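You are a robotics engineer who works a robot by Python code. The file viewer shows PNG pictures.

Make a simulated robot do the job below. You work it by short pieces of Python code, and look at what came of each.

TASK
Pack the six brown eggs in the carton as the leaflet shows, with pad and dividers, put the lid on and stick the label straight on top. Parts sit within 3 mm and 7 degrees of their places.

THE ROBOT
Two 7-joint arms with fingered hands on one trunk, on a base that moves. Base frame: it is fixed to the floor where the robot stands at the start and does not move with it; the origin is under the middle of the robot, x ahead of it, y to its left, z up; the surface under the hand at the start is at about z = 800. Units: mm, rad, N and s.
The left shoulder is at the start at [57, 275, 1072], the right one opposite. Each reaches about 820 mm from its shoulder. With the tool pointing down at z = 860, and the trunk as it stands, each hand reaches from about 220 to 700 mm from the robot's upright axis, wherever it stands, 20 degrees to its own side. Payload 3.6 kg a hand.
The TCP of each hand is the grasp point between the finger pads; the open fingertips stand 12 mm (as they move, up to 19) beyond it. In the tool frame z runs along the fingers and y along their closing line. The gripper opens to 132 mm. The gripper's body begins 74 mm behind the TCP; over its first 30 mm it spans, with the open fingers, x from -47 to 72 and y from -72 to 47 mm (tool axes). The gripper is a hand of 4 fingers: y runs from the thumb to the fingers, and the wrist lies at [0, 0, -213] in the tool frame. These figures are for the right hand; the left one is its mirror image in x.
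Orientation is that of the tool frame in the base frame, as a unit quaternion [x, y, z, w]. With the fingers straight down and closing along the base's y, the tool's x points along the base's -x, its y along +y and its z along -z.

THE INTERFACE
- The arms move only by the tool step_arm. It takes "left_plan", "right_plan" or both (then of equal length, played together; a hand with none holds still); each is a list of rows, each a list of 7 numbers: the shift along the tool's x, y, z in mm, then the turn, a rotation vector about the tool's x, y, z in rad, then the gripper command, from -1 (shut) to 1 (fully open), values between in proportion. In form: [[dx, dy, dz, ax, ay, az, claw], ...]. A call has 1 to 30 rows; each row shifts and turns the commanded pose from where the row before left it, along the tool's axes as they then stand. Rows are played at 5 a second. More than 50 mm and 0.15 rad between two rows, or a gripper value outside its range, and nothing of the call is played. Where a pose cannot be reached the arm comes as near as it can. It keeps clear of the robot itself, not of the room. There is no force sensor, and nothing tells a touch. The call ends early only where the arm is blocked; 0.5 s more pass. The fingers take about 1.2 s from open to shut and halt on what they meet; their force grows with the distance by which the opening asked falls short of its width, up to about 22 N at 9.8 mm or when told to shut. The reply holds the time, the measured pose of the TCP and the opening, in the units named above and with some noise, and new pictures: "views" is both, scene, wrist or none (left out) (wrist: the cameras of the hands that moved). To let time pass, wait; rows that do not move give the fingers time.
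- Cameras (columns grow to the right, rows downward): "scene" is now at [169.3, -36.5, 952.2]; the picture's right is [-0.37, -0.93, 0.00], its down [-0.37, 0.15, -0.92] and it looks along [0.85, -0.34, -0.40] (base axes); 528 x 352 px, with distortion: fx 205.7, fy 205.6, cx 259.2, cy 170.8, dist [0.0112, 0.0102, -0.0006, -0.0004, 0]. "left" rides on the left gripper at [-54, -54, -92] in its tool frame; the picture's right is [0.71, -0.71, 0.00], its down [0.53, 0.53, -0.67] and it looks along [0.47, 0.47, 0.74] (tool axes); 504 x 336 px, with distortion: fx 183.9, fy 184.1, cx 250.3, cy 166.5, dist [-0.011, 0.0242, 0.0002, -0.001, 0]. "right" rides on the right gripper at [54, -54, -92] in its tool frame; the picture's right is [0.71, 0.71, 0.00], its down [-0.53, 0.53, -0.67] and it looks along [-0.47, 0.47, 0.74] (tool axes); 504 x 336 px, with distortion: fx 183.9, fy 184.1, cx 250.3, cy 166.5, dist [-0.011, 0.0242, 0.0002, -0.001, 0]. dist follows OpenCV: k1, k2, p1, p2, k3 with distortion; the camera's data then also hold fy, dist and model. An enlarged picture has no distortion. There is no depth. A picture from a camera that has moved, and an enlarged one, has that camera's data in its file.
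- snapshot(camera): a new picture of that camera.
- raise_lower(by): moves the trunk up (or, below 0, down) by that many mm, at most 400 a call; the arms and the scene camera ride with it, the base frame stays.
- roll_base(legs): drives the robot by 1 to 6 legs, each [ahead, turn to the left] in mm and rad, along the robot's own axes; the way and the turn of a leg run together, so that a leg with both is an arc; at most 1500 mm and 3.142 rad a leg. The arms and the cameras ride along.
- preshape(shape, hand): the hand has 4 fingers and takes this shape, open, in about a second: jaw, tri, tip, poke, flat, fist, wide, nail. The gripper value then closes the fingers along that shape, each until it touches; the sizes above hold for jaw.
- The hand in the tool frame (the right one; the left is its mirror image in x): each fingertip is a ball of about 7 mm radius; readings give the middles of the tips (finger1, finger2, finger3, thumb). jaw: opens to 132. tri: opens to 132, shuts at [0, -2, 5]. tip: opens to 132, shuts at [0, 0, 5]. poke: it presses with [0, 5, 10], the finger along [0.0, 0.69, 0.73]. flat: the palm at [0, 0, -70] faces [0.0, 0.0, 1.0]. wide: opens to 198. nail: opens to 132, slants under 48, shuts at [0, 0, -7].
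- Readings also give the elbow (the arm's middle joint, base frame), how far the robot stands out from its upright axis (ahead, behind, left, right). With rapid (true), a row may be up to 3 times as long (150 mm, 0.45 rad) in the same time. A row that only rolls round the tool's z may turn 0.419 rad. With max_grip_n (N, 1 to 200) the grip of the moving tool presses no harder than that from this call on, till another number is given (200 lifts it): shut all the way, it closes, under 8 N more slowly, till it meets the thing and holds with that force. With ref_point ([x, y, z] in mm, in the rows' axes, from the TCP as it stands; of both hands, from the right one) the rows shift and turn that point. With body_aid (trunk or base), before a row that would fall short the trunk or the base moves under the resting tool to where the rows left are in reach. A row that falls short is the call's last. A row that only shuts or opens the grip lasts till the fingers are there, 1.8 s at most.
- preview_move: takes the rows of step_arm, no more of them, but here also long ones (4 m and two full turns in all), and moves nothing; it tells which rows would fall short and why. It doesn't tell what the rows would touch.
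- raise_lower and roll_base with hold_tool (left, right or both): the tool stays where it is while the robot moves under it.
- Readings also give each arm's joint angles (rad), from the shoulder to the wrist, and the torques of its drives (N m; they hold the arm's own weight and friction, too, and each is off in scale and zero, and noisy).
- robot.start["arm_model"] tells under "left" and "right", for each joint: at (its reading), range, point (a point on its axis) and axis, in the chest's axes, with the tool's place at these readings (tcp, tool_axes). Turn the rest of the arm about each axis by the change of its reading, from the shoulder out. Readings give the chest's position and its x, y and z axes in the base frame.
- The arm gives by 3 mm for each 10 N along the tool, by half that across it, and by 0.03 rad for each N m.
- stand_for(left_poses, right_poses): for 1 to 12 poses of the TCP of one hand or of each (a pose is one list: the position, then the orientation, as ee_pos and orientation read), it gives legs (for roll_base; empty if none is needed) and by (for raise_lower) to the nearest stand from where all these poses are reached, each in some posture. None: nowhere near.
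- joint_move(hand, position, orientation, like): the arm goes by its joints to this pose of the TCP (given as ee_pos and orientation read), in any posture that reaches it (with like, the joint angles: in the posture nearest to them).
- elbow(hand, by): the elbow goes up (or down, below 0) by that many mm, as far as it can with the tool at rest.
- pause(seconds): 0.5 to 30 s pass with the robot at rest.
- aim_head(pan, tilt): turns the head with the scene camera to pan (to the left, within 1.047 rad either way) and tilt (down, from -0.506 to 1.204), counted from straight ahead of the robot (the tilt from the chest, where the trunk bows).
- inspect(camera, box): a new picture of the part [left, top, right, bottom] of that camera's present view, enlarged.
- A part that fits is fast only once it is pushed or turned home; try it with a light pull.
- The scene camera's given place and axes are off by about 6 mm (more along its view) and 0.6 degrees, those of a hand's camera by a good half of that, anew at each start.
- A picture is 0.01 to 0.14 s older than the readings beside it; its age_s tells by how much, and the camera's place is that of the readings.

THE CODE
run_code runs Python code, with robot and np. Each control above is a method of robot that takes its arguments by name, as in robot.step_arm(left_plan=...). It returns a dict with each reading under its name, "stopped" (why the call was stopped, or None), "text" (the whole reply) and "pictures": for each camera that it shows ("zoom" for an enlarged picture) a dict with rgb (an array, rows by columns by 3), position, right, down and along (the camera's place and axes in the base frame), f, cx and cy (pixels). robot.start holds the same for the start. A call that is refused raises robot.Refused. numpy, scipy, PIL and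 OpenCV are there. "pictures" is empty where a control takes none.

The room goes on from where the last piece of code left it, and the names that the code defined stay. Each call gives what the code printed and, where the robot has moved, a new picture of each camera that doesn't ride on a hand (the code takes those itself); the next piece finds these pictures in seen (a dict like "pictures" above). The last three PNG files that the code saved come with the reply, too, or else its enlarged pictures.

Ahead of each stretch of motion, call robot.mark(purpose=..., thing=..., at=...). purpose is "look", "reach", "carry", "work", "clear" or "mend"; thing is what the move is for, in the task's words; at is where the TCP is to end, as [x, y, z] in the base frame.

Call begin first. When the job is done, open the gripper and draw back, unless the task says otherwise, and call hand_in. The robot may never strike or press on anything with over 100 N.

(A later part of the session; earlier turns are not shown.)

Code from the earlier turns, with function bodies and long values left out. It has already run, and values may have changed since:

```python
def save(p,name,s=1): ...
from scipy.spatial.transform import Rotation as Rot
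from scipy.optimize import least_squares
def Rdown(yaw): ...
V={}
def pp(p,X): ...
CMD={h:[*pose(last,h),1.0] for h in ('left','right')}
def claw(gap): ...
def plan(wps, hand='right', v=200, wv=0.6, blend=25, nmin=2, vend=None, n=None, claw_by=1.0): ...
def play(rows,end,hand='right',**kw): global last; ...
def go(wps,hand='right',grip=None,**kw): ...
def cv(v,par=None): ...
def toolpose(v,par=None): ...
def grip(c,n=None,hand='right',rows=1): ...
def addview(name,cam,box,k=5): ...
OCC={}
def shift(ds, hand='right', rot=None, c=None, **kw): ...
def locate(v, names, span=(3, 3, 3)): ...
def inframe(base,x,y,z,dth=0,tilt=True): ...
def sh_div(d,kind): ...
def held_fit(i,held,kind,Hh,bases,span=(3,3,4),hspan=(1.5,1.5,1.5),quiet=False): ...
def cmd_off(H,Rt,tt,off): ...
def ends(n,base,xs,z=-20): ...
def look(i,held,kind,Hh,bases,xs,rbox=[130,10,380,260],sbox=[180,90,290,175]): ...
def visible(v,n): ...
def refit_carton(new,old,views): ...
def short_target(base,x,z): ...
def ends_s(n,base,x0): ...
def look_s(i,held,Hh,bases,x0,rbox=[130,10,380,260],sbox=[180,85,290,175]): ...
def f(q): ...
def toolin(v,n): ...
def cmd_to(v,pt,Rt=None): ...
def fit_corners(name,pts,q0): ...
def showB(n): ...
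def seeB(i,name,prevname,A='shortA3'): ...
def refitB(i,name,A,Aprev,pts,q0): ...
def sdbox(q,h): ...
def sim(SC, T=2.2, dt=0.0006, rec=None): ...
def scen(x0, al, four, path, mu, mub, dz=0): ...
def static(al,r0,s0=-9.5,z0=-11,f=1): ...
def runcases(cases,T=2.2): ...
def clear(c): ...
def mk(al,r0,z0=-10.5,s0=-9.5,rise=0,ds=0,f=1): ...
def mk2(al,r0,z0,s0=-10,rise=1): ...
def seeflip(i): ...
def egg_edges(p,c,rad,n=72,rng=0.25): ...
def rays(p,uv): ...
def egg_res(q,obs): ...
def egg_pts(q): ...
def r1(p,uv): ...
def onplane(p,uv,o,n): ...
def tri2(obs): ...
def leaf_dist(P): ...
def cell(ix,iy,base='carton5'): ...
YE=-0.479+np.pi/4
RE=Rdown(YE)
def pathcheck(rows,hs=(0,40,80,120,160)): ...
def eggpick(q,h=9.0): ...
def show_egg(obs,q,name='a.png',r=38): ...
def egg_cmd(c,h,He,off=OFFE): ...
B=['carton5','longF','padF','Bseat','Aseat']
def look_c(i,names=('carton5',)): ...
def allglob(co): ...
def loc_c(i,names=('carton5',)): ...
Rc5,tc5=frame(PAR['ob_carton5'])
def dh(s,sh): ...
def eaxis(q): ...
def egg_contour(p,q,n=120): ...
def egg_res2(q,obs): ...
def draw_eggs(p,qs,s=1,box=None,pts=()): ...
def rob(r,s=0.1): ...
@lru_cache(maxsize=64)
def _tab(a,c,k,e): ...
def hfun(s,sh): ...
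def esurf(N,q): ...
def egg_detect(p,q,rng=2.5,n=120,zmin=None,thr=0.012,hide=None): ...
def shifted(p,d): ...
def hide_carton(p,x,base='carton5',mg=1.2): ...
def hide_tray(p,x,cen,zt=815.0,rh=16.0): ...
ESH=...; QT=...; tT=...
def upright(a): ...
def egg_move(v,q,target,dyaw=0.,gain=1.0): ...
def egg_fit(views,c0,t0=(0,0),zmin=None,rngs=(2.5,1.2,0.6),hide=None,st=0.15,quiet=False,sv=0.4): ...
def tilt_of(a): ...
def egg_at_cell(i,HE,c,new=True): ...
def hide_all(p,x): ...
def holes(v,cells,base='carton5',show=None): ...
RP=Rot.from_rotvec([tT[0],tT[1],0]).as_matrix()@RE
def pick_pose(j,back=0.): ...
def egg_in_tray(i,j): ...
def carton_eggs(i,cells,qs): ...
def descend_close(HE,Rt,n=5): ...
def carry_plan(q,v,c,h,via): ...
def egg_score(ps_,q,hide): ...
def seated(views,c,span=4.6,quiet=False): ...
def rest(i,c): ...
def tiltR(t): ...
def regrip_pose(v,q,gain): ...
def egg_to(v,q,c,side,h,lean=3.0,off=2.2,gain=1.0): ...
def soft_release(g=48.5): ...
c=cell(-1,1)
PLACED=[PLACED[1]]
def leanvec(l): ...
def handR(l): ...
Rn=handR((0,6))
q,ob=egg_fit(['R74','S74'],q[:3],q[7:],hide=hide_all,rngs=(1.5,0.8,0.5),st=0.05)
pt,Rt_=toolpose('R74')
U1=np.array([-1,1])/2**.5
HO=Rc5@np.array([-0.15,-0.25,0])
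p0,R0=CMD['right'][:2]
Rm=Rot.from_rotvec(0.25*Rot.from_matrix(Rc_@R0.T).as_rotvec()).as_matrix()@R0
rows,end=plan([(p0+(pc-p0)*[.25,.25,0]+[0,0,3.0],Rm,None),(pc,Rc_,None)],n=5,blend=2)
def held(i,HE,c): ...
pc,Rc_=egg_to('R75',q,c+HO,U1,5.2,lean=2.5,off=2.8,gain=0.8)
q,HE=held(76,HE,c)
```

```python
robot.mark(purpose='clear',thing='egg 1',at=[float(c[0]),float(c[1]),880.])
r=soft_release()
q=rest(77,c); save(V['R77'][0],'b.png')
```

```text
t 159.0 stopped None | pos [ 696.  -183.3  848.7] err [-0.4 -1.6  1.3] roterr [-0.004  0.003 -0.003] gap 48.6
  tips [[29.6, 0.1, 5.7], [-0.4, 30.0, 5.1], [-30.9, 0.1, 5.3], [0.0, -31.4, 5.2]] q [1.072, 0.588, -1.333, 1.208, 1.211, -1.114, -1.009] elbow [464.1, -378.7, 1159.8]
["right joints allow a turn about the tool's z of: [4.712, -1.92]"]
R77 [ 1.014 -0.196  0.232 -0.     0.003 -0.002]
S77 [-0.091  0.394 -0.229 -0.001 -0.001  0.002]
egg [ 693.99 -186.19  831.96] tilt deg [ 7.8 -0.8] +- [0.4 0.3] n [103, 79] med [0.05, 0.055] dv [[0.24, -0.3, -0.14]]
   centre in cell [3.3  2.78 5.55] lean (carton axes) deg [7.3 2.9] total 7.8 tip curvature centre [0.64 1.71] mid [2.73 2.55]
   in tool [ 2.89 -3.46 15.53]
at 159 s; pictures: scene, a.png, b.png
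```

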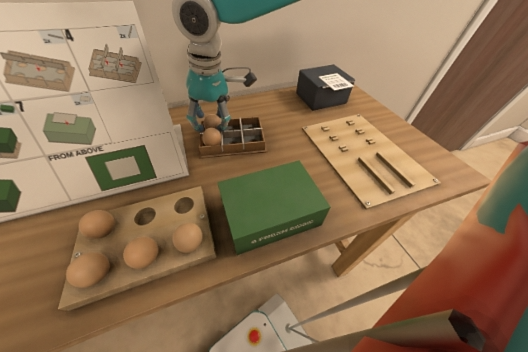

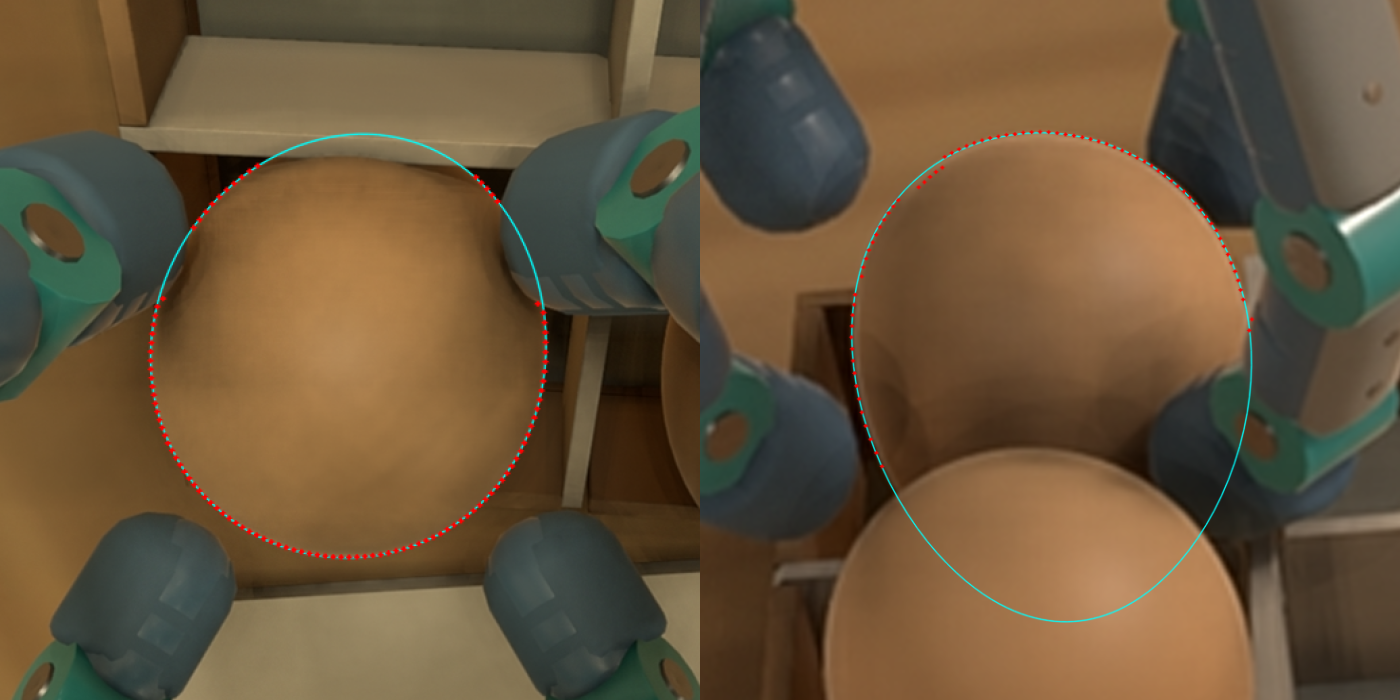

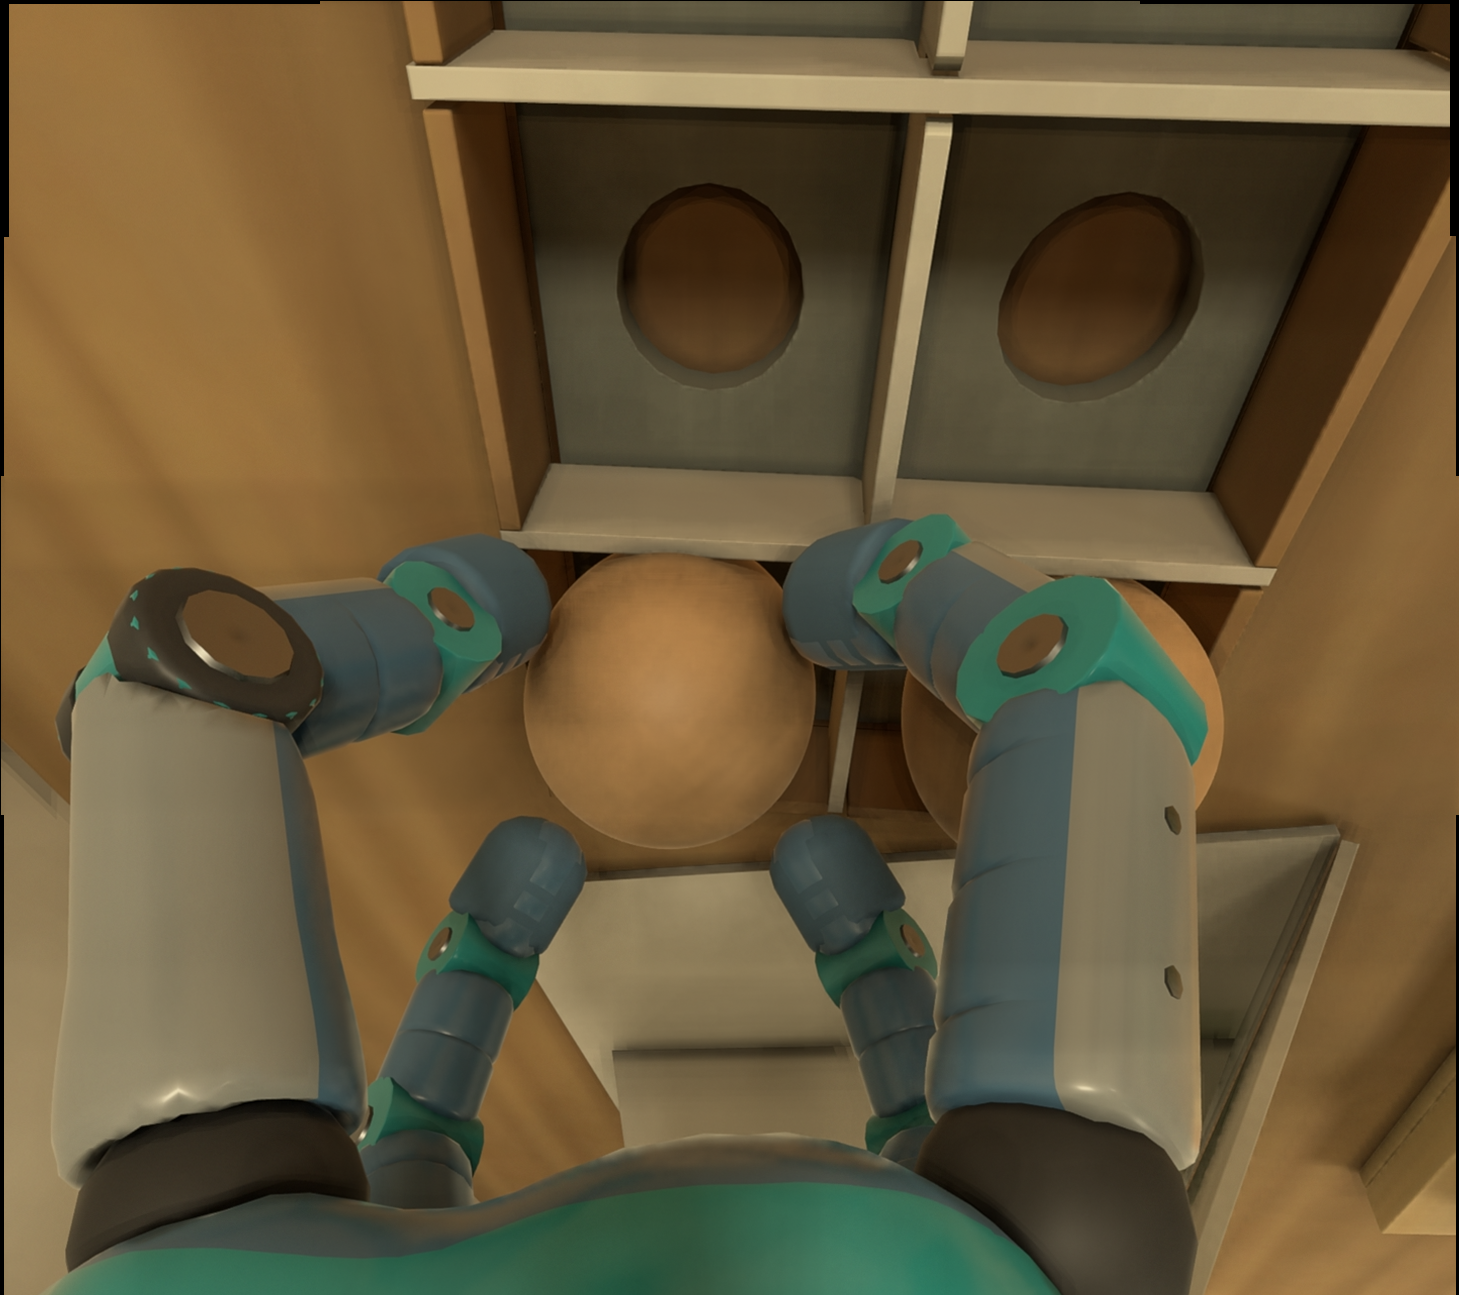

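```python
robot.mark(purpose='mend',thing='egg 1',at=[float(c[0]),float(c[1]),847.])
pt,Rt_=toolpose('R77'); Rn=CMD['right'][1]; pc=q[:3]-Rt_[:,2]*16.0-(pt-CMD['right'][0])
r=go([(pc,Rn,None)],n=2); r=grip(-1,4)
addview('R78','right',[110,0,400,260],5); addview('S78','scene',[180,85,290,175],6); loc_c(78,['carton5','Bseat','Aseat'])
q,ob=seated(['R78','S78'],c); show_egg(ob,q)
pt,Rt_=toolpose('R78'); HE=(Rt_.T@(q[:3]-pt),Rt_.T@eaxis(q)); print(HE)
```

```text
t 160.2 stopped None | pos [ 694.6 -187.9  847.1] err [-0.1 -2.  -0.3] roterr [-0.004  0.003 -0.003] gap 48.6
  tips [[29.6, 0.1, 5.7], [-0.4, 30.0, 5.1], [-30.9, 0.1, 5.3], [0.0, -31.4, 5.2]] q [1.066, 0.599, -1.332, 1.218, 1.21, -1.112, -1.007] elbow [466.2, -384.9, 1162.3]
["right joints allow a turn about the tool's z of: [4.712, -1.92]"]
t 161.3 stopped None | pos [ 694.2 -187.4  846.9] err [-0.5 -1.5 -0.5] roterr [-0.004  0.003 -0.003] gap 35.4
  tips [[23.2, -0.2, 5.4], [-0.1, 22.9, 5.2], [-25.3, -0.2, 5.0], [-0.1, -26.0, 5.3]] q [1.066, 0.599, -1.332, 1.22, 1.21, -1.112, -1.007] elbow [466.2, -384.9, 1162.3]
["right joints allow a turn about the tool's z of: [4.712, -1.92]"]
R78 [1.624 0.098 0.836 0.    0.004 0.001]
S78 [-0.072  0.34  -0.18  -0.001 -0.001  0.001]
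egg [ 694.88 -185.82  831.53] tilt deg [7.3 1.8] +- [0.5 0.7] n [57, 73] med [0.048, 0.054] dv [[0.36, -0.43, 0.2]]
   centre in cell [2.57 3.4  5.11] lean (carton axes) deg [5.6 5. ] total 7.5 tip curvature centre [0.51 1.57] mid [2.13 3.01]
(array([-0.252, -1.268, 15.765]), array([-0.136, -0.123, -0.983]))
at 161 s; pictures: scene, a.png
```

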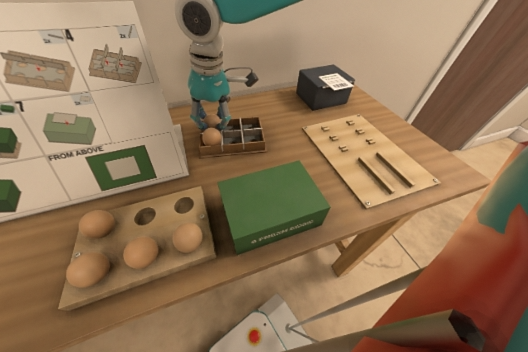

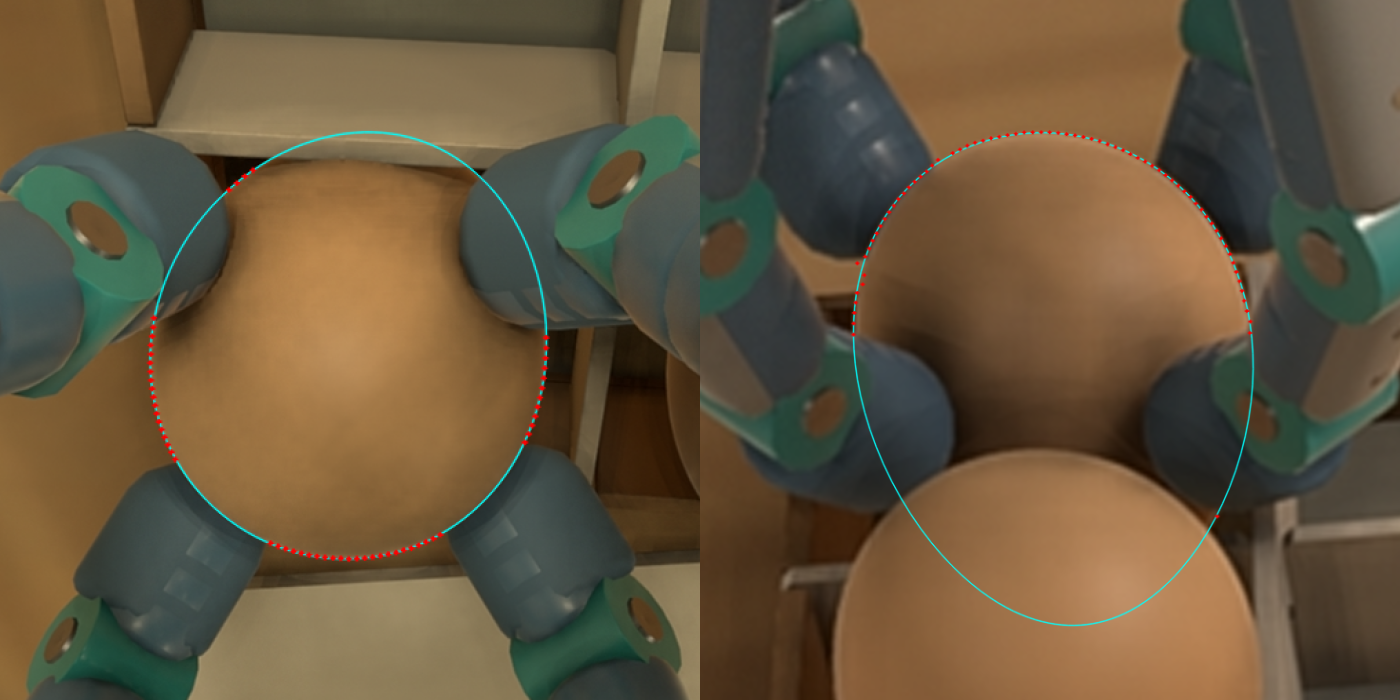

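```python
HO=Rc5@np.array([0.15,-0.3,0]); U2=np.array([1,1])/2**.5
pc,Rc_=egg_to('R78',q,c+HO,U2,5.3,lean=4.4,off=3.4); p0,R0=CMD['right'][:2]
rows=[]; p,R=p0,R0
for pn,Rn in ((p0+[0,0,2.2],R0),(pc+[0,0,2.0],Rc_),(pc+[0,0,1.6],Rc_),(pc,Rc_)):
    rows.append(list(R.T@(pn-p))+list(Rot.from_matrix(R.T@Rn).as_rotvec())+[-1.0]); p,R=pn,Rn
print(np.round(rows,3)); r=play(rows,[pc,Rc_,-1.0])
q,HE=held(79,HE,c); holes('R79',[(0,1),(0,-1)])
```

```text
[[-0.341  0.025 -2.173  0.     0.     0.    -1.   ]
 [ 0.78   1.773 -0.027  0.053  0.008 -0.009 -1.   ]
 [ 0.059  0.017  0.395  0.     0.     0.    -1.   ]
 [ 0.235  0.068  1.581  0.     0.     0.    -1.   ]]
t 162.6 stopped None | pos [ 693.4 -185.3  849.4] err [-0.  -0.8  1.8] roterr [-0.001 -0.    -0.004] gap 35.3
  tips [[23.4, 0.1, 6.0], [-0.1, 22.9, 5.2], [-25.3, -0.2, 5.0], [0.0, -24.6, 5.3]] q [1.082, 0.583, -1.356, 1.23, 1.166, -1.141, -0.958] elbow [464.8, -377.0, 1162.4]
["right joints allow a turn about the tool's z of: [4.712, -2.094]"]
R79 [ 1.578 -0.947  1.345  0.001  0.004 -0.001]
S79 [-0.133  0.406 -0.284 -0.001 -0.001  0.001]
egg [ 694.3  -185.05  832.29] tilt deg [4.9 0.3] +- [0.5 0.5] n [59, 71] med [0.033, 0.045] dv [[0.18, -0.35, 0.24]]
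in tool [-0.46 -1.14 15.96] [-0.119 -0.126 -0.985] true-cmd [-2.29  0.29  0.38] 
centre in cell [2.15 2.53 5.87] at pad level [0.16 1.37]
   lean (carton axes) [4.2 2.5] m16 [0.95 1.83] mid [1.82 2.34]
R79 (0, 1) [ 0.31  0.09 11.87] 96 0.042
R79 (0, -1) [ 0.69  0.14 11.9 ] 96 0.04
at 163 s; pictures: scene, a.png
```

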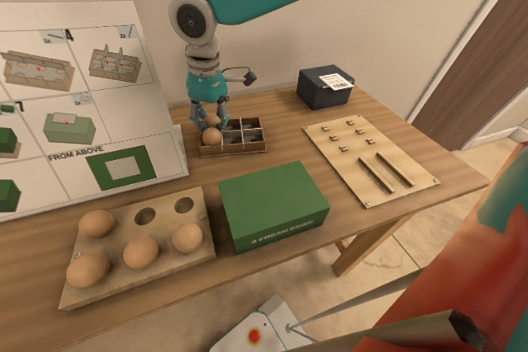

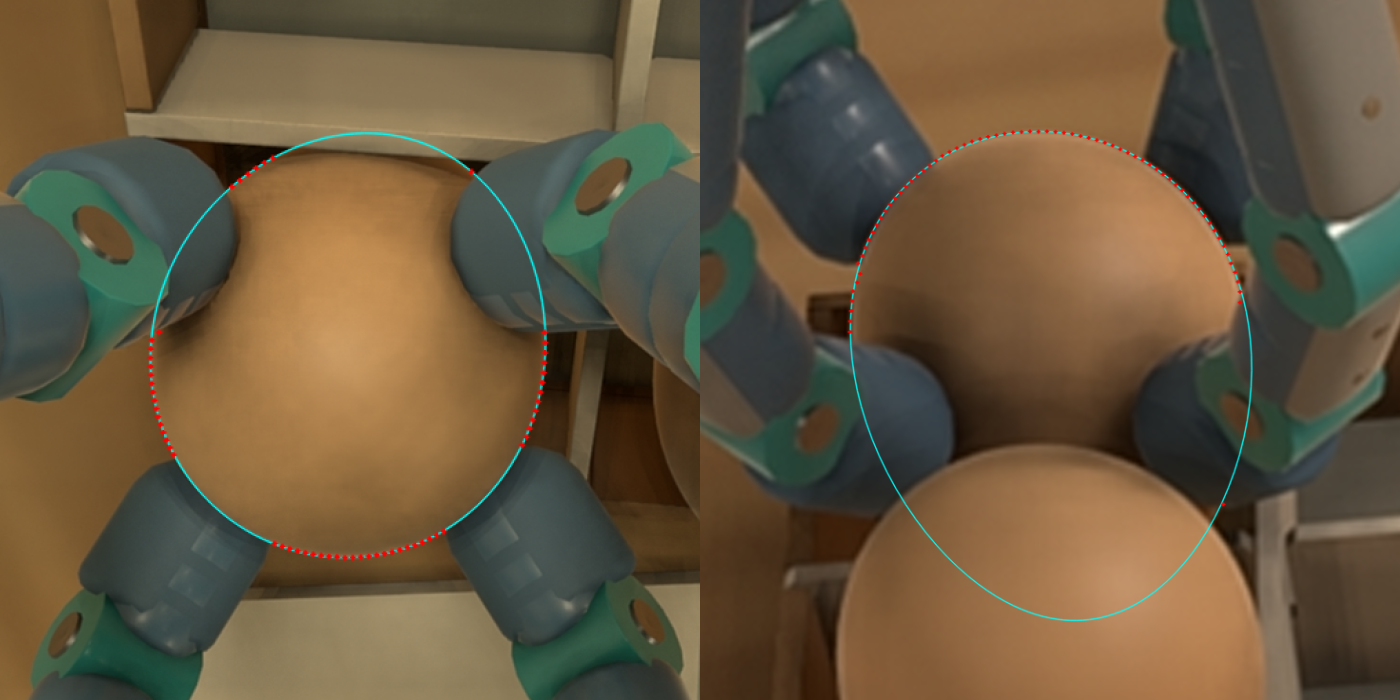

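```python
robot.mark(purpose='clear',thing='egg 1',at=[float(c[0]),float(c[1]),880.])
r=soft_release()
q=rest(80,c); save(V['R80'][0],'b.png'); print('egg 2:'); P2=PLACED[0]; PLACED=[]; q2,_=seated(['S80','R80'],cell(-1,-1)); PLACED=[q2]
holes('R80',[(0,1),(0,-1)])
```

```text
t 164.0 stopped None | pos [ 693.5 -185.5  849.6] err [ 0.1 -1.   2. ] roterr [-0.001 -0.    -0.004] gap 47.1
  tips [[31.2, -1.0, 5.2], [0.5, 31.6, 6.0], [-29.8, 0.5, 6.3], [0.5, -30.9, 4.1]] q [1.082, 0.583, -1.356, 1.23, 1.166, -1.141, -0.958] elbow [464.8, -377.0, 1162.4]
["right joints allow a turn about the tool's z of: [4.712, -2.094]"]
R80 [ 1.812 -1.038  1.426  0.     0.003 -0.001]
S80 [-0.147  0.411 -0.333 -0.001 -0.001  0.001]
egg [ 694.45 -186.37  831.87] tilt deg [ 6.6 -0.4] +- [0.4 0.3] n [103, 76] med [0.049, 0.056] dv [[0.19, -0.29, 0.05]]
   centre in cell [3.25 3.27 5.45] lean (carton axes) deg [6.  2.7] total 6.6 tip curvature centre [1.04 2.29] mid [2.78 3.06]
   in tool [-0.16 -2.3  16.6 ]
egg 2:
egg [ 647.   -161.81  831.74] tilt deg [ 4.  -6.2] +- [0.3 0.5] n [102, 37] med [0.001, 0.0] dv [[-0.67, 0.6, 0.19]]
   centre in cell [ 3.3  -1.71  5.32] lean (carton axes) deg [ 6.4 -3.7] total 7.4 tip curvature centre [ 0.97 -0.36] mid [ 2.8  -1.42]
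R80 (0, 1) [ 0.28  0.18 11.88] 96 0.037
R80 (0, -1) [ 0.68  0.18 11.91] 96 0.04
at 164 s; pictures: scene, a.png, b.png
```

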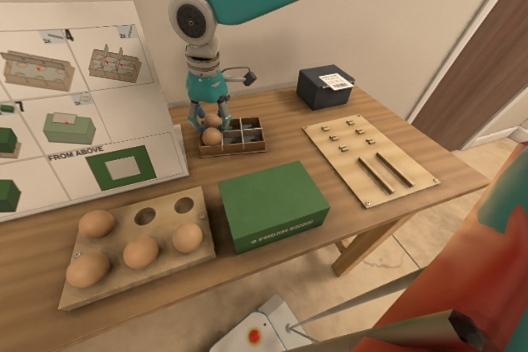

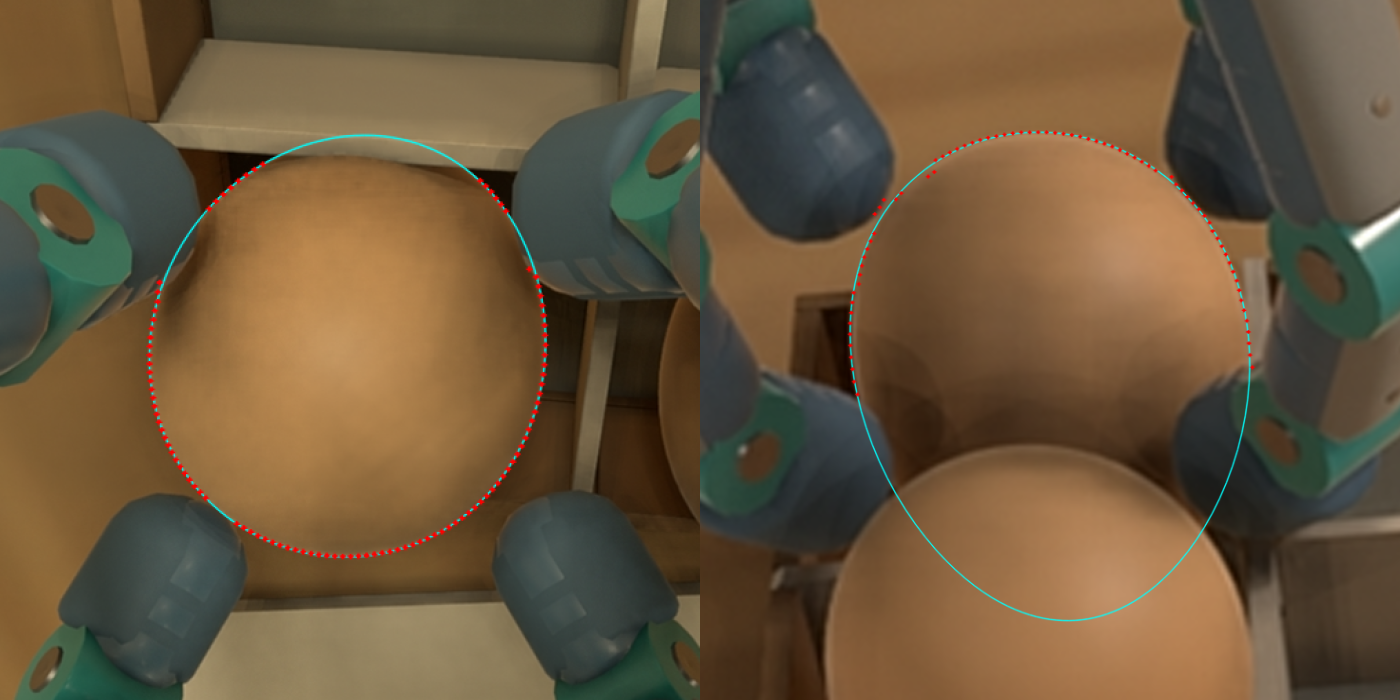

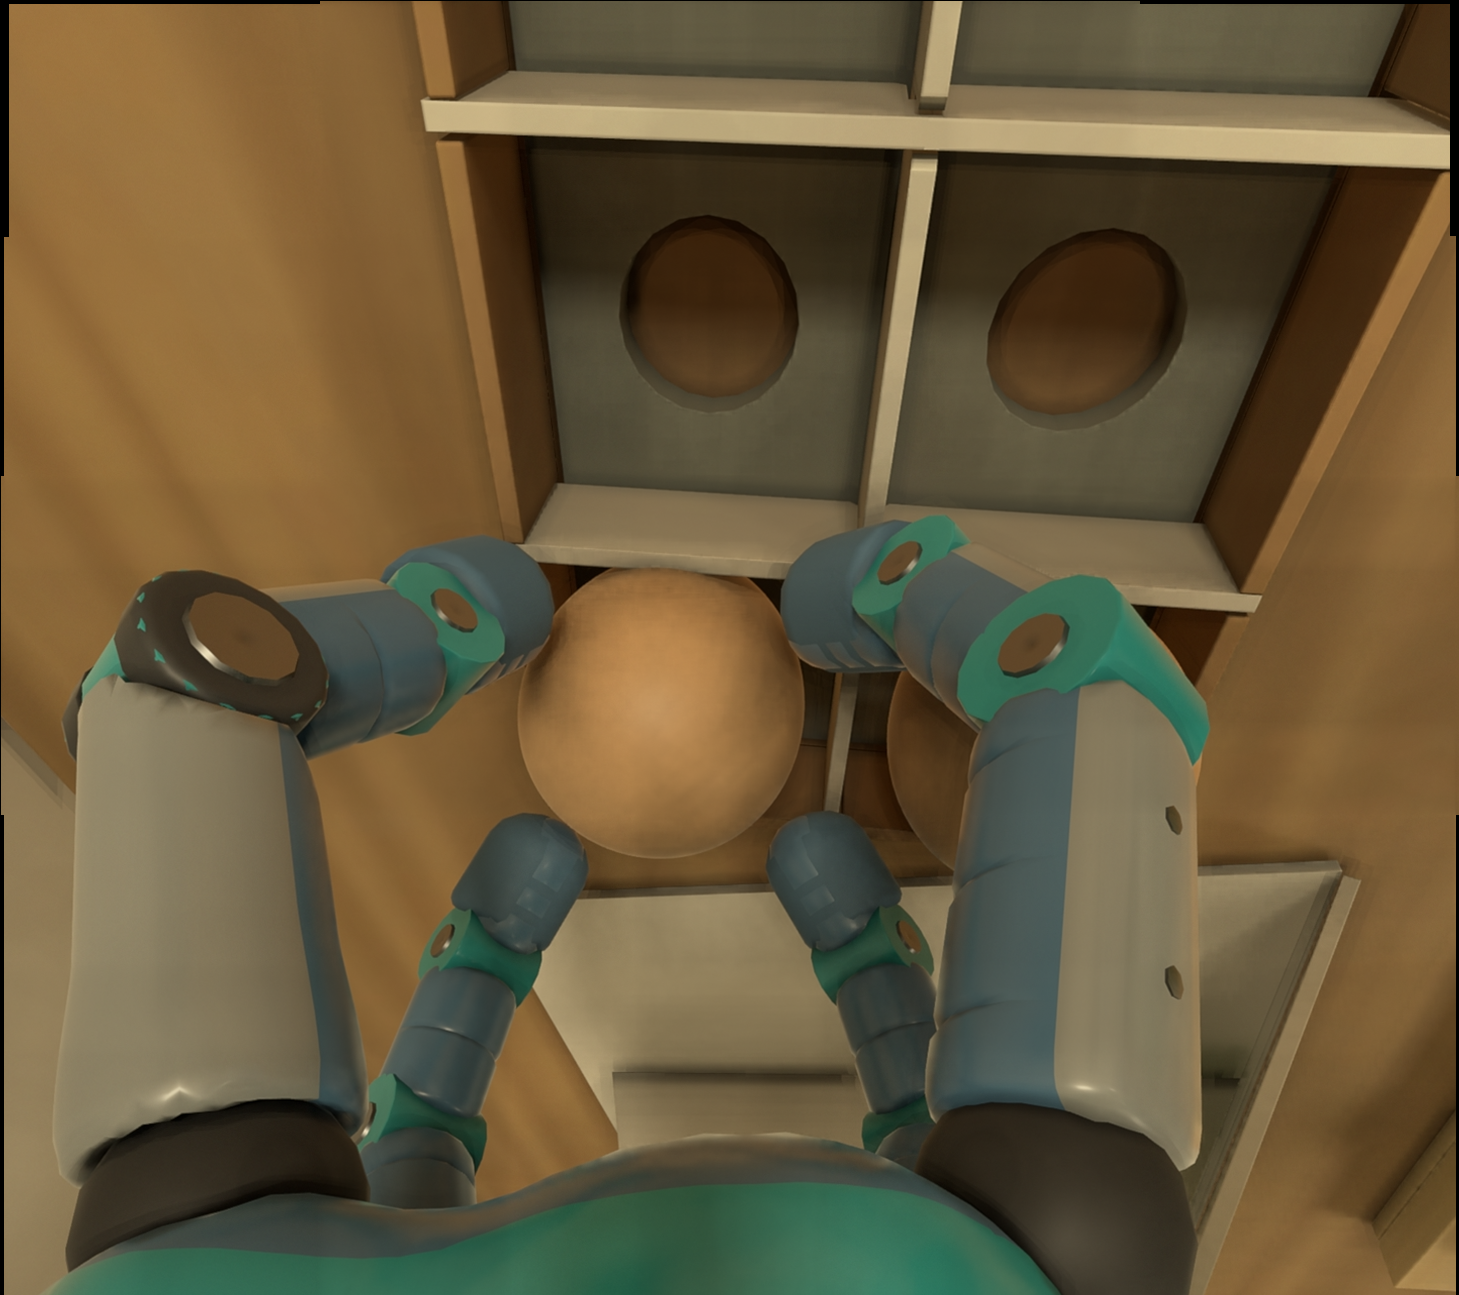

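```python
PLACED=[q.copy(),q2.copy()]
def pins(v,f1,f2,f3):
    p=cv(v); pt,Rt=toolpose(v); T=np.array(V[v][0]['st']['right_fingertips']); rr=[T[0,0],T[1,1],-T[2,0]]; m=np.mean(rr)
    def f_(x):
        r,w,z=x; P_=np.array([[r+rr[0]-m,-w,z],[w,r+rr[1]-m,z],[-(r+rr[2]-m),-w,z]])
        return (pp(p,pt+P_@Rt.T)-np.array([f1,f2,f3])).ravel()
    s=least_squares(f_,[45,8,-5]); print(v,'tip radius',round(m,1),'pin r,w,z',s.x.round(1),s.fun.round(1)); return s.x
def pin_on(v,uv,axis,val):
    p=cv(v); pt,Rt=toolpose(v); o=Rt.T@(p['position']-pt); d=Rt.T@r1(p,uv); return (o+d*(val-o[axis])/d[axis]).round(1)
a=pins('R80',(900,562),(908,935),(443,940)); print('mid f1',pin_on('R80',(1032,645),1,-a[1]-1),'thumb',pin_on('R80',(453,608),0,a[1]),pin_on('R80',(242,637),0,a[1]+1))
a=pins('R63',(855,595),(890,918),(461,920)); print('mid f1',pin_on('R63',(989,665),1,-a[1]-1),'thumb',pin_on('R63',(498,644),0,a[1]),pin_on('R63',(290,657),0,a[1]+1))
a=pins('R73',(924,546),(920,946),(430,953)); print('mid f1',pin_on('R73',(1058,635),1,-a[1]-1),'thumb',pin_on('R73',(437,598),0,a[1]),pin_on('R73',(226,629),0,a[1]+1))
```

```text
R80 tip radius 30.9 pin r,w,z [42.6  7.2 -5.3] [ 0.1  0.3  4.3  3.7  3.8 -4. ]
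mid f1 [ 51.1  -8.2 -33.1] thumb [  7.2 -38.7  -9.4] [  8.2 -53.3 -34. ]
R63 tip radius 24.2 pin r,w,z [38.   6.9 -3.8] [-0.1 -0.2 -0.7 -1.  -0.5  1.2]
mid f1 [ 47.3  -7.9 -31.5] thumb [  6.9 -32.7  -9.2] [  7.9 -49.6 -32.4]
R73 tip radius 33.2 pin r,w,z [45.6  7.2 -5.8] [-0.  -0.1 -0.5  0.6 -0.5 -0.5]
mid f1 [ 53.1  -8.2 -34. ] thumb [  7.2 -40.7  -9.7] [  8.2 -54.5 -34.2]
at 164 s; pictures: none, as the robot has not moved
```

```python
def hand_pts(rt):
    """centre-line points of the four fingers (tool frame) for tip radius rt"""
    out=[]
    for d,th in (((1,0),0),((0,1),0),((-1,0),0),((0,-1),1)):
        d=np.array(d,float); k=rt-24.2
        ch=[(rt+1.0,6.5),(rt+8.5-0.1*k,-9.3),(49.6+0.55*k,-33)] if th else [(rt+1.0,6.5),(rt+13.8-0.17*k,-3.8-0.22*k),(47.3+0.63*k,-31.5-0.25*k)]
        for (r0,z0),(r1_,z1) in zip(ch[:-1],ch[1:]):
            for t in np.linspace(0,1,7): out.append(np.r_[d*(r0+t*(r1_-r0)),z0+t*(z1-z0)])
    return np.array(out)
_NS=np.array([[np.cos(a)*np.cos(b),np.cos(a)*np.sin(b),np.sin(a)] for a in np.radians(np.arange(-30,91,4)) for b in np.radians(np.arange(0,360,4))])
def egg_dist(Pw,e): return ((Pw-e[:3])@_NS.T-hfun(_NS@eaxis(e),e[3:7])).max(1)
def clearance(p,R,rt,eggs):
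    Pw=p+hand_pts(rt)@R.T
    return min([egg_dist(Pw,e).min()-8.3 for e in eggs]+[99]), Pw[:,2].min()-9.0-tc5[2]
def seat_q(cc,side,lean=4.5,off=3.4):
    a=leanvec(np.array(side)*lean); return np.r_[cell(*cc)+HO+Rc5@np.r_[np.array(side)*off,5.5],ESH,tilt_of(a)]
HO=Rc5@np.array([0.3,0.1,0]); s2=2**-.5
PLAN=[((0,1),(-s2,s2)),((0,-1),(-s2,-s2)),((1,1),(-s2,s2)),((1,-1),(-s2,-s2))]
eggs=list(PLACED)
for cc,side in PLAN:
    e=seat_q(cc,side); res=[]
    for dy in (-0.2,-0.1,0,0.1,0.2):
        for l in ((0,0),(3,0),(3,3),(3,-3),(0,3),(0,-3),(-3,3),(-3,-3)):
            R=upright(leanvec(np.array(l,float))).T@Rdown(YE+dy); p=e[:3]-R[:,2]*16
            a,b=clearance(p,R,29.5,eggs); res.append((round(a,1),round(b,1),dy,l))
    print(cc,'plain',[r_ for r_ in res if r_[2]==0 and r_[3]==(0,0)],'best',sorted(res,reverse=True)[:4]); eggs.append(e)
```

```text
(0, 1) plain [(np.float64(1.6), np.float64(6.0), 0, (0, 0))] best [(np.float64(2.3), np.float64(3.7), 0, (3, 3)), (np.float64(2.2), np.float64(4.9), 0, (3, 0)), (np.float64(2.2), np.float64(3.7), 0, (3, -3)), (np.float64(1.7), np.float64(4.9), 0, (0, 3))]
(0, -1) plain [(np.float64(1.9), np.float64(6.0), 0, (0, 0))] best [(np.float64(2.6), np.float64(3.7), 0, (3, 3)), (np.float64(2.5), np.float64(4.9), 0, (3, 0)), (np.float64(2.5), np.float64(3.7), 0, (3, -3)), (np.float64(1.9), np.float64(6.0), 0, (0, 0))]
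(1, 1) plain [(np.float64(6.2), np.float64(6.0), 0, (0, 0))] best [(np.float64(6.9), np.float64(4.9), 0, (3, 0)), (np.float64(6.9), np.float64(3.7), 0, (3, 3)), (np.float64(6.3), np.float64(4.9), 0, (0, 3)), (np.float64(6.2), np.float64(6.0), 0, (0, 0))]
(1, -1) plain [(np.float64(6.2), np.float64(6.0), 0, (0, 0))] best [(np.float64(6.9), np.float64(4.9), 0, (3, 0)), (np.float64(6.9), np.float64(3.7), 0, (3, -3)), (np.float64(6.3), np.float64(4.9), 0, (0, -3)), (np.float64(6.2), np.float64(6.0), 0, (0, 0))]
at 164 s; pictures: none, as the robot has not moved
```

```python
def rot_between(a,b):
    w=np.cross(a,b); return Rot.from_rotvec(w/max(np.linalg.norm(w),1e-9)*np.arccos(min(1,a@b))).as_matrix()
EZ=15.7
def setup(k,j):
    global RP
    cc,side=PLAN[k]; e=seat_q(cc,side); Rpl=upright(leanvec(np.array((2.,0)))).T@RE
    RP=rot_between(eaxis(e),eaxis(QT[j]))@Rpl
    return cell(*cc),np.array(side)
def reach_plan(j,via):
    p0,R0=CMD['right'][:2]
    wps=[(p0-R0[:,2]*8+[0,0,22],None,None),(p0-R0[:,2]*8+[-18,-2,48],None,claw(54))]
    for i,w in enumerate(via):
        f=(i+1)/(len(via)+1); wps.append((np.array(w,float),Rot.from_rotvec(f*Rot.from_matrix(RP@R0.T).as_rotvec()).as_matrix()@R0,claw(56)))
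    wps+=[(pick_pose(j,54)+[0,-12,0],RP,claw(56)),(pick_pose(j,22),RP,claw(56))]
    rows,end=plan(wps,v=210,blend=13); print(pathcheck(rows,hs=(0,50,100,150,213))); print(robot.preview_move(right_plan=rows)['text'][:40]); return rows,end
j=5; c,side=setup(0,j); print(np.degrees(np.arccos(-RP[2,2])))
rows,end=reach_plan(j,[(582,-146,905)])
```

```text
16.192082114032605
[[ 693 -184  859   83   48]
 [ 688 -185  884   82   49]
 [ 663 -182  904   84   54]
 [ 630 -167  904   76   54]
 [ 597 -153  905   78   55]
 [ 578 -126  905   75   56]
 [ 570  -91  904   73   56]
 [ 562  -55  903   86   56]
 [ 555  -20  903  100   56]
 [ 547   16  902  115   56]
 [ 540   48  901  129   56]
 [ 540   65  890  128   56]
 [ 544   73  877  120   56]
 [ 546   76  870  117   56]]
every row is in reach
right fingertips a
at 164 s; pictures: scene
```

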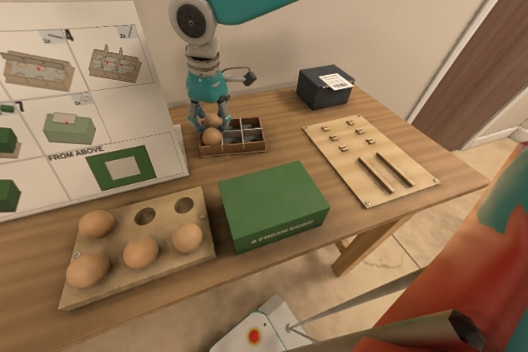

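```python
LEFT=[0,1,2,5]
print(clearance(QT[j][:3]-RP[:,2]*EZ,RP,34.5,[QT[k] for k in LEFT if k!=j]))
robot.mark(purpose='reach',thing='egg 3',at=[float(x) for x in pick_pose(j)])
r=play(rows,end)
q,HE,Rt_=egg_in_tray(81,j)
def scene_eggs(i,cells):
    v='S%d'%i; addview(v,'scene',[180,85,290,175],6); OCC[v]=list(B); locate(v,['carton5','Bseat','Aseat'],(3,3,3))
    for c_ in cells: print(c_); seated([v],cell(*c_),quiet=True)
    save(V[v][0],'b.png',2)
scene_eggs(81,[(-1,1),(-1,-1)])
assert np.hypot(*HE[0][:2])<4 and abs(HE[0][2]-EZ-22)<4
r=descend_close(HE,Rt_)
q,HE,Rt_=egg_in_tray(82,j)
```

```text
(np.float64(10.914019280224657), np.float64(-0.5443951077053271))
t 167.2 stopped None | pos [543.8  73.8 871.5] err [-1.7 -2.   1.2] roterr [-0.     0.008 -0.005] gap 54.9
  tips [[34.3, -0.1, 5.0], [0.0, 33.5, 5.7], [-35.0, 0.0, 5.5], [0.2, -33.2, 4.5]] q [1.103, 0.11, -1.408, 1.45, 0.824, -1.323, -0.267] elbow [462.9, -232.8, 1128.3]
["right joints allow a turn about the tool's z of: [2.443, -2.967]"]
egg [557.57  80.86 833.52] tilt deg [ 3.4 -6.8] +- [0.5 0.5] n [114] med [0.046] dv []
in tool [-4.53 -0.58 39.38] [-0.138  0.024 -0.99 ]
(-1, 1)
   centre in cell [3.42 3.23 5.64] lean (carton axes) deg [5.  3.6] total 6.1 tip curvature centre [1.59 1.93] mid [3.03 2.95]
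(-1, -1)
   centre in cell [ 3.16 -0.95  4.68] lean (carton axes) deg [ 6.3 -2.7] total 6.8 tip curvature centre [0.86 0.03] mid [ 2.67 -0.74]
Traceback (most recent call last):
  File "code144", line 12, in <module>
    assert np.hypot(*HE[0][:2])<4 and abs(HE[0][2]-EZ-22)<4
           ^^^^^^^^^^^^^^^^^^^^^^^^^^^^^^^^^^^^^^^^^^^^^^^^
AssertionError
at 167 s; pictures: scene, a.png, b.png
```

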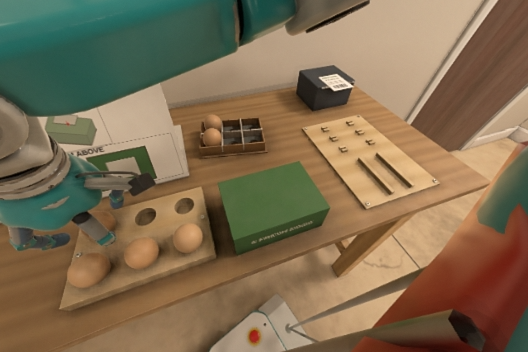

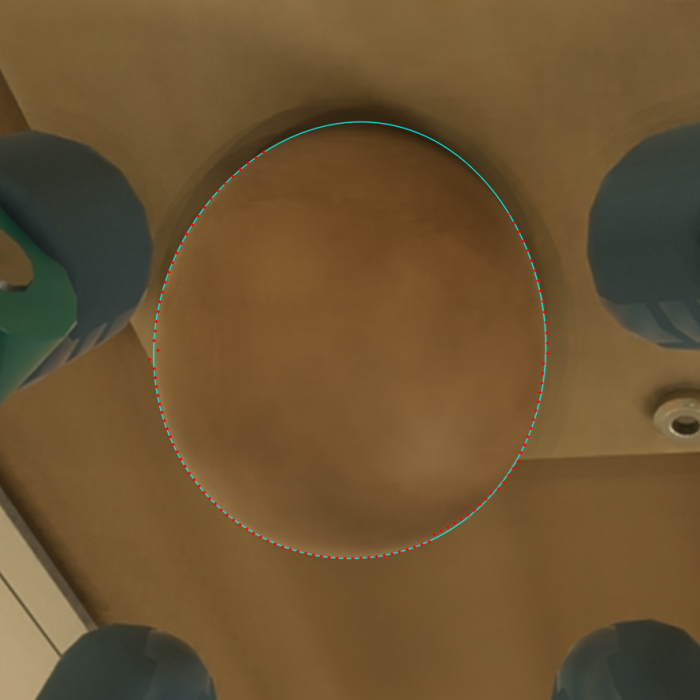

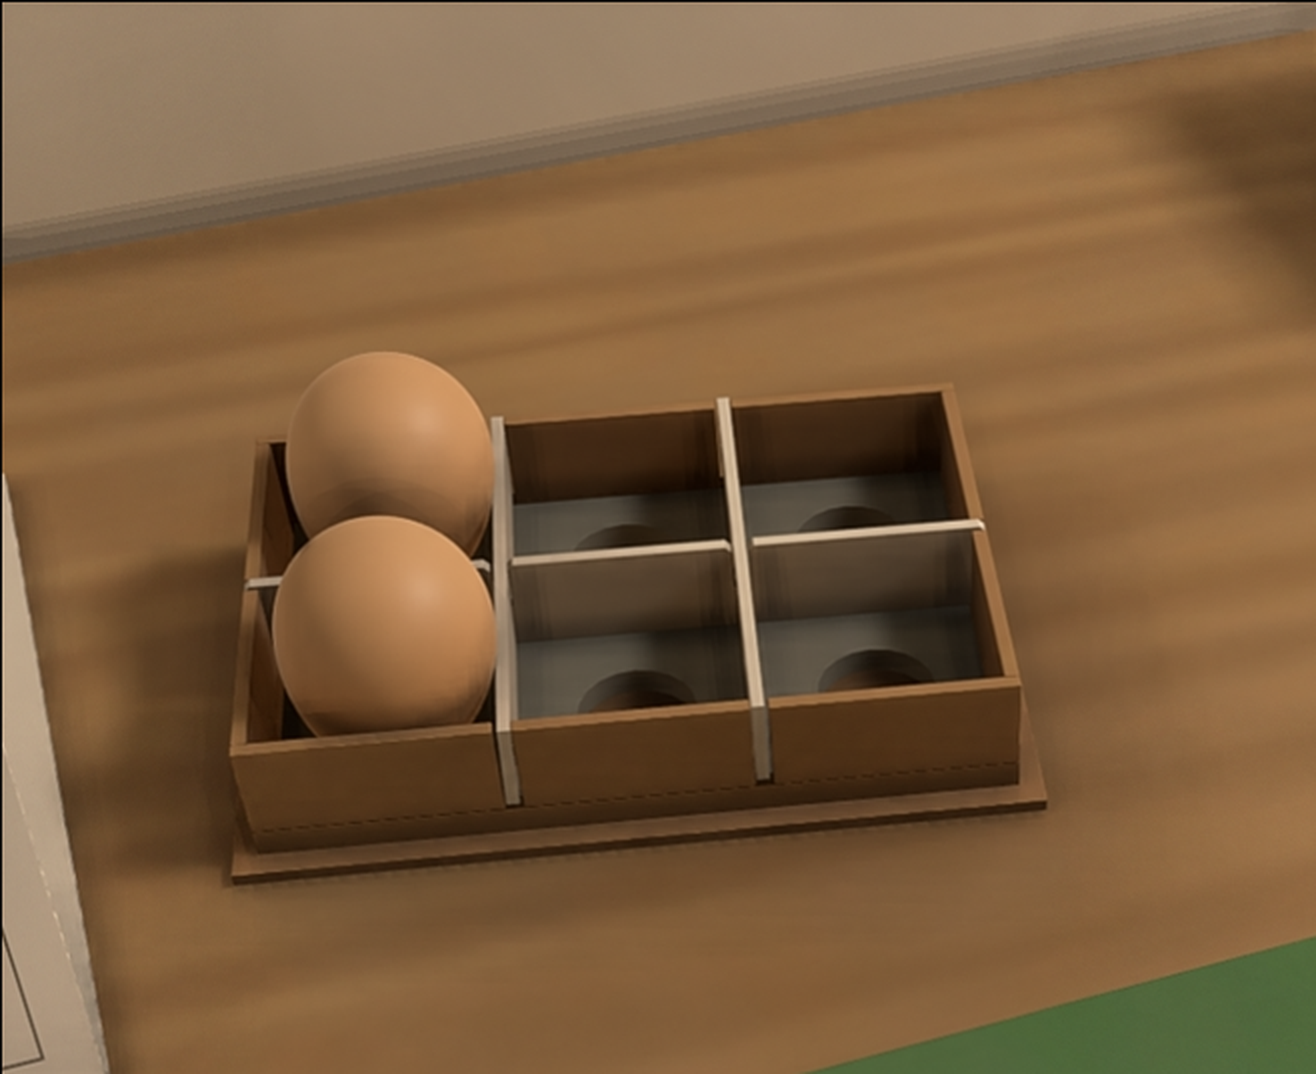

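```python
def egg_in_tray(i,j,new=True,c0=None):
    if new: addview('R%d'%i,'right',[170,80,330,240],5)
    q,ob=egg_fit(['R%d'%i],QT[j][:3] if c0 is None else c0,tT,zmin=818,st=0.002); show_egg(ob,q)
    pt,Rt=toolpose('R%d'%i); Hn=(Rt.T@(q[:3]-pt),Rt.T@eaxis(q)); print('in tool',Hn[0].round(2),Hn[1].round(3))
    return q,Hn,Rt
q,HE,Rt_=egg_in_tray(81,j,new=False,c0=q[:3]); print(QT[j][:3], toolpose('R81')[0], CMD['right'][0])
```

```text
egg [557.28  80.6  833.88] tilt deg [ 4.3 -9.1] +- [0.1 0.1] n [117] med [0.055] dv []
in tool [-4.29 -0.73 38.93] [-0.095  0.021 -0.995]
[554.099  79.563 835.804] [543.728  75.356 870.257] [545.532  75.79  870.309]
at 167 s; pictures: a.png
```

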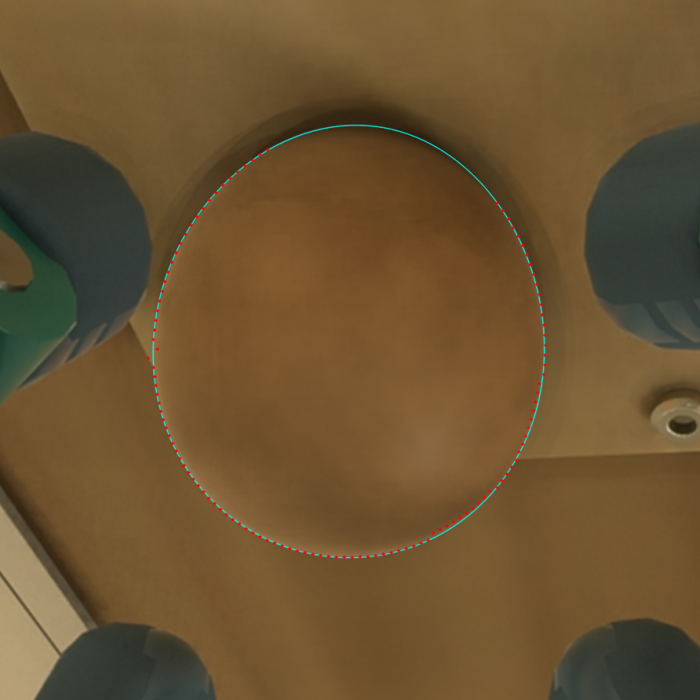

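```python
def descend(HE,Rt):
    d=HE[0]-[0,0,EZ]; dl=Rt@(d*[1,1,0]); dz=Rt@(d*[0,0,1])
    return shift([dl*0.8+dz*.3,dl+dz*.75,dl+dz])
r=descend(HE,Rt_)
q,HE,Rt_=egg_in_tray(82,j,c0=q[:3])
assert np.hypot(*HE[0][:2])<2.5 and abs(HE[0][2]-EZ)<1.8
r=grip(-1,5)
q,HE,Rt_=egg_in_tray(83,j,c0=q[:3])
```

```text
t 168.2 stopped None | pos [554.2  78.4 848.8] err [-1.1 -0.7 -0.2] roterr [-0.003  0.007 -0.001] gap 54.9
  tips [[34.3, -0.1, 5.0], [0.0, 33.5, 5.7], [-35.0, 0.0, 5.5], [0.2, -33.2, 4.5]] q [1.08, 0.08, -1.424, 1.346, 0.813, -1.257, -0.316] elbow [454.9, -226.3, 1119.8]
["right joints allow a turn about the tool's z of: [2.443, -2.967]"]
egg [555.92  80.23 834.65] tilt deg [ 4.3 -9.1] +- [0.1 0.1] n [115] med [0.048] dv []
in tool [ 0.78  0.58 13.61] [-0.096  0.023 -0.995]
Traceback (most recent call last):
  File "code146", line 7, in <module>
    assert np.hypot(*HE[0][:2])<2.5 and abs(HE[0][2]-EZ)<1.8
           ^^^^^^^^^^^^^^^^^^^^^^^^^^^^^^^^^^^^^^^^^^^^^^^^^
AssertionError
at 168 s; pictures: scene, a.png
```

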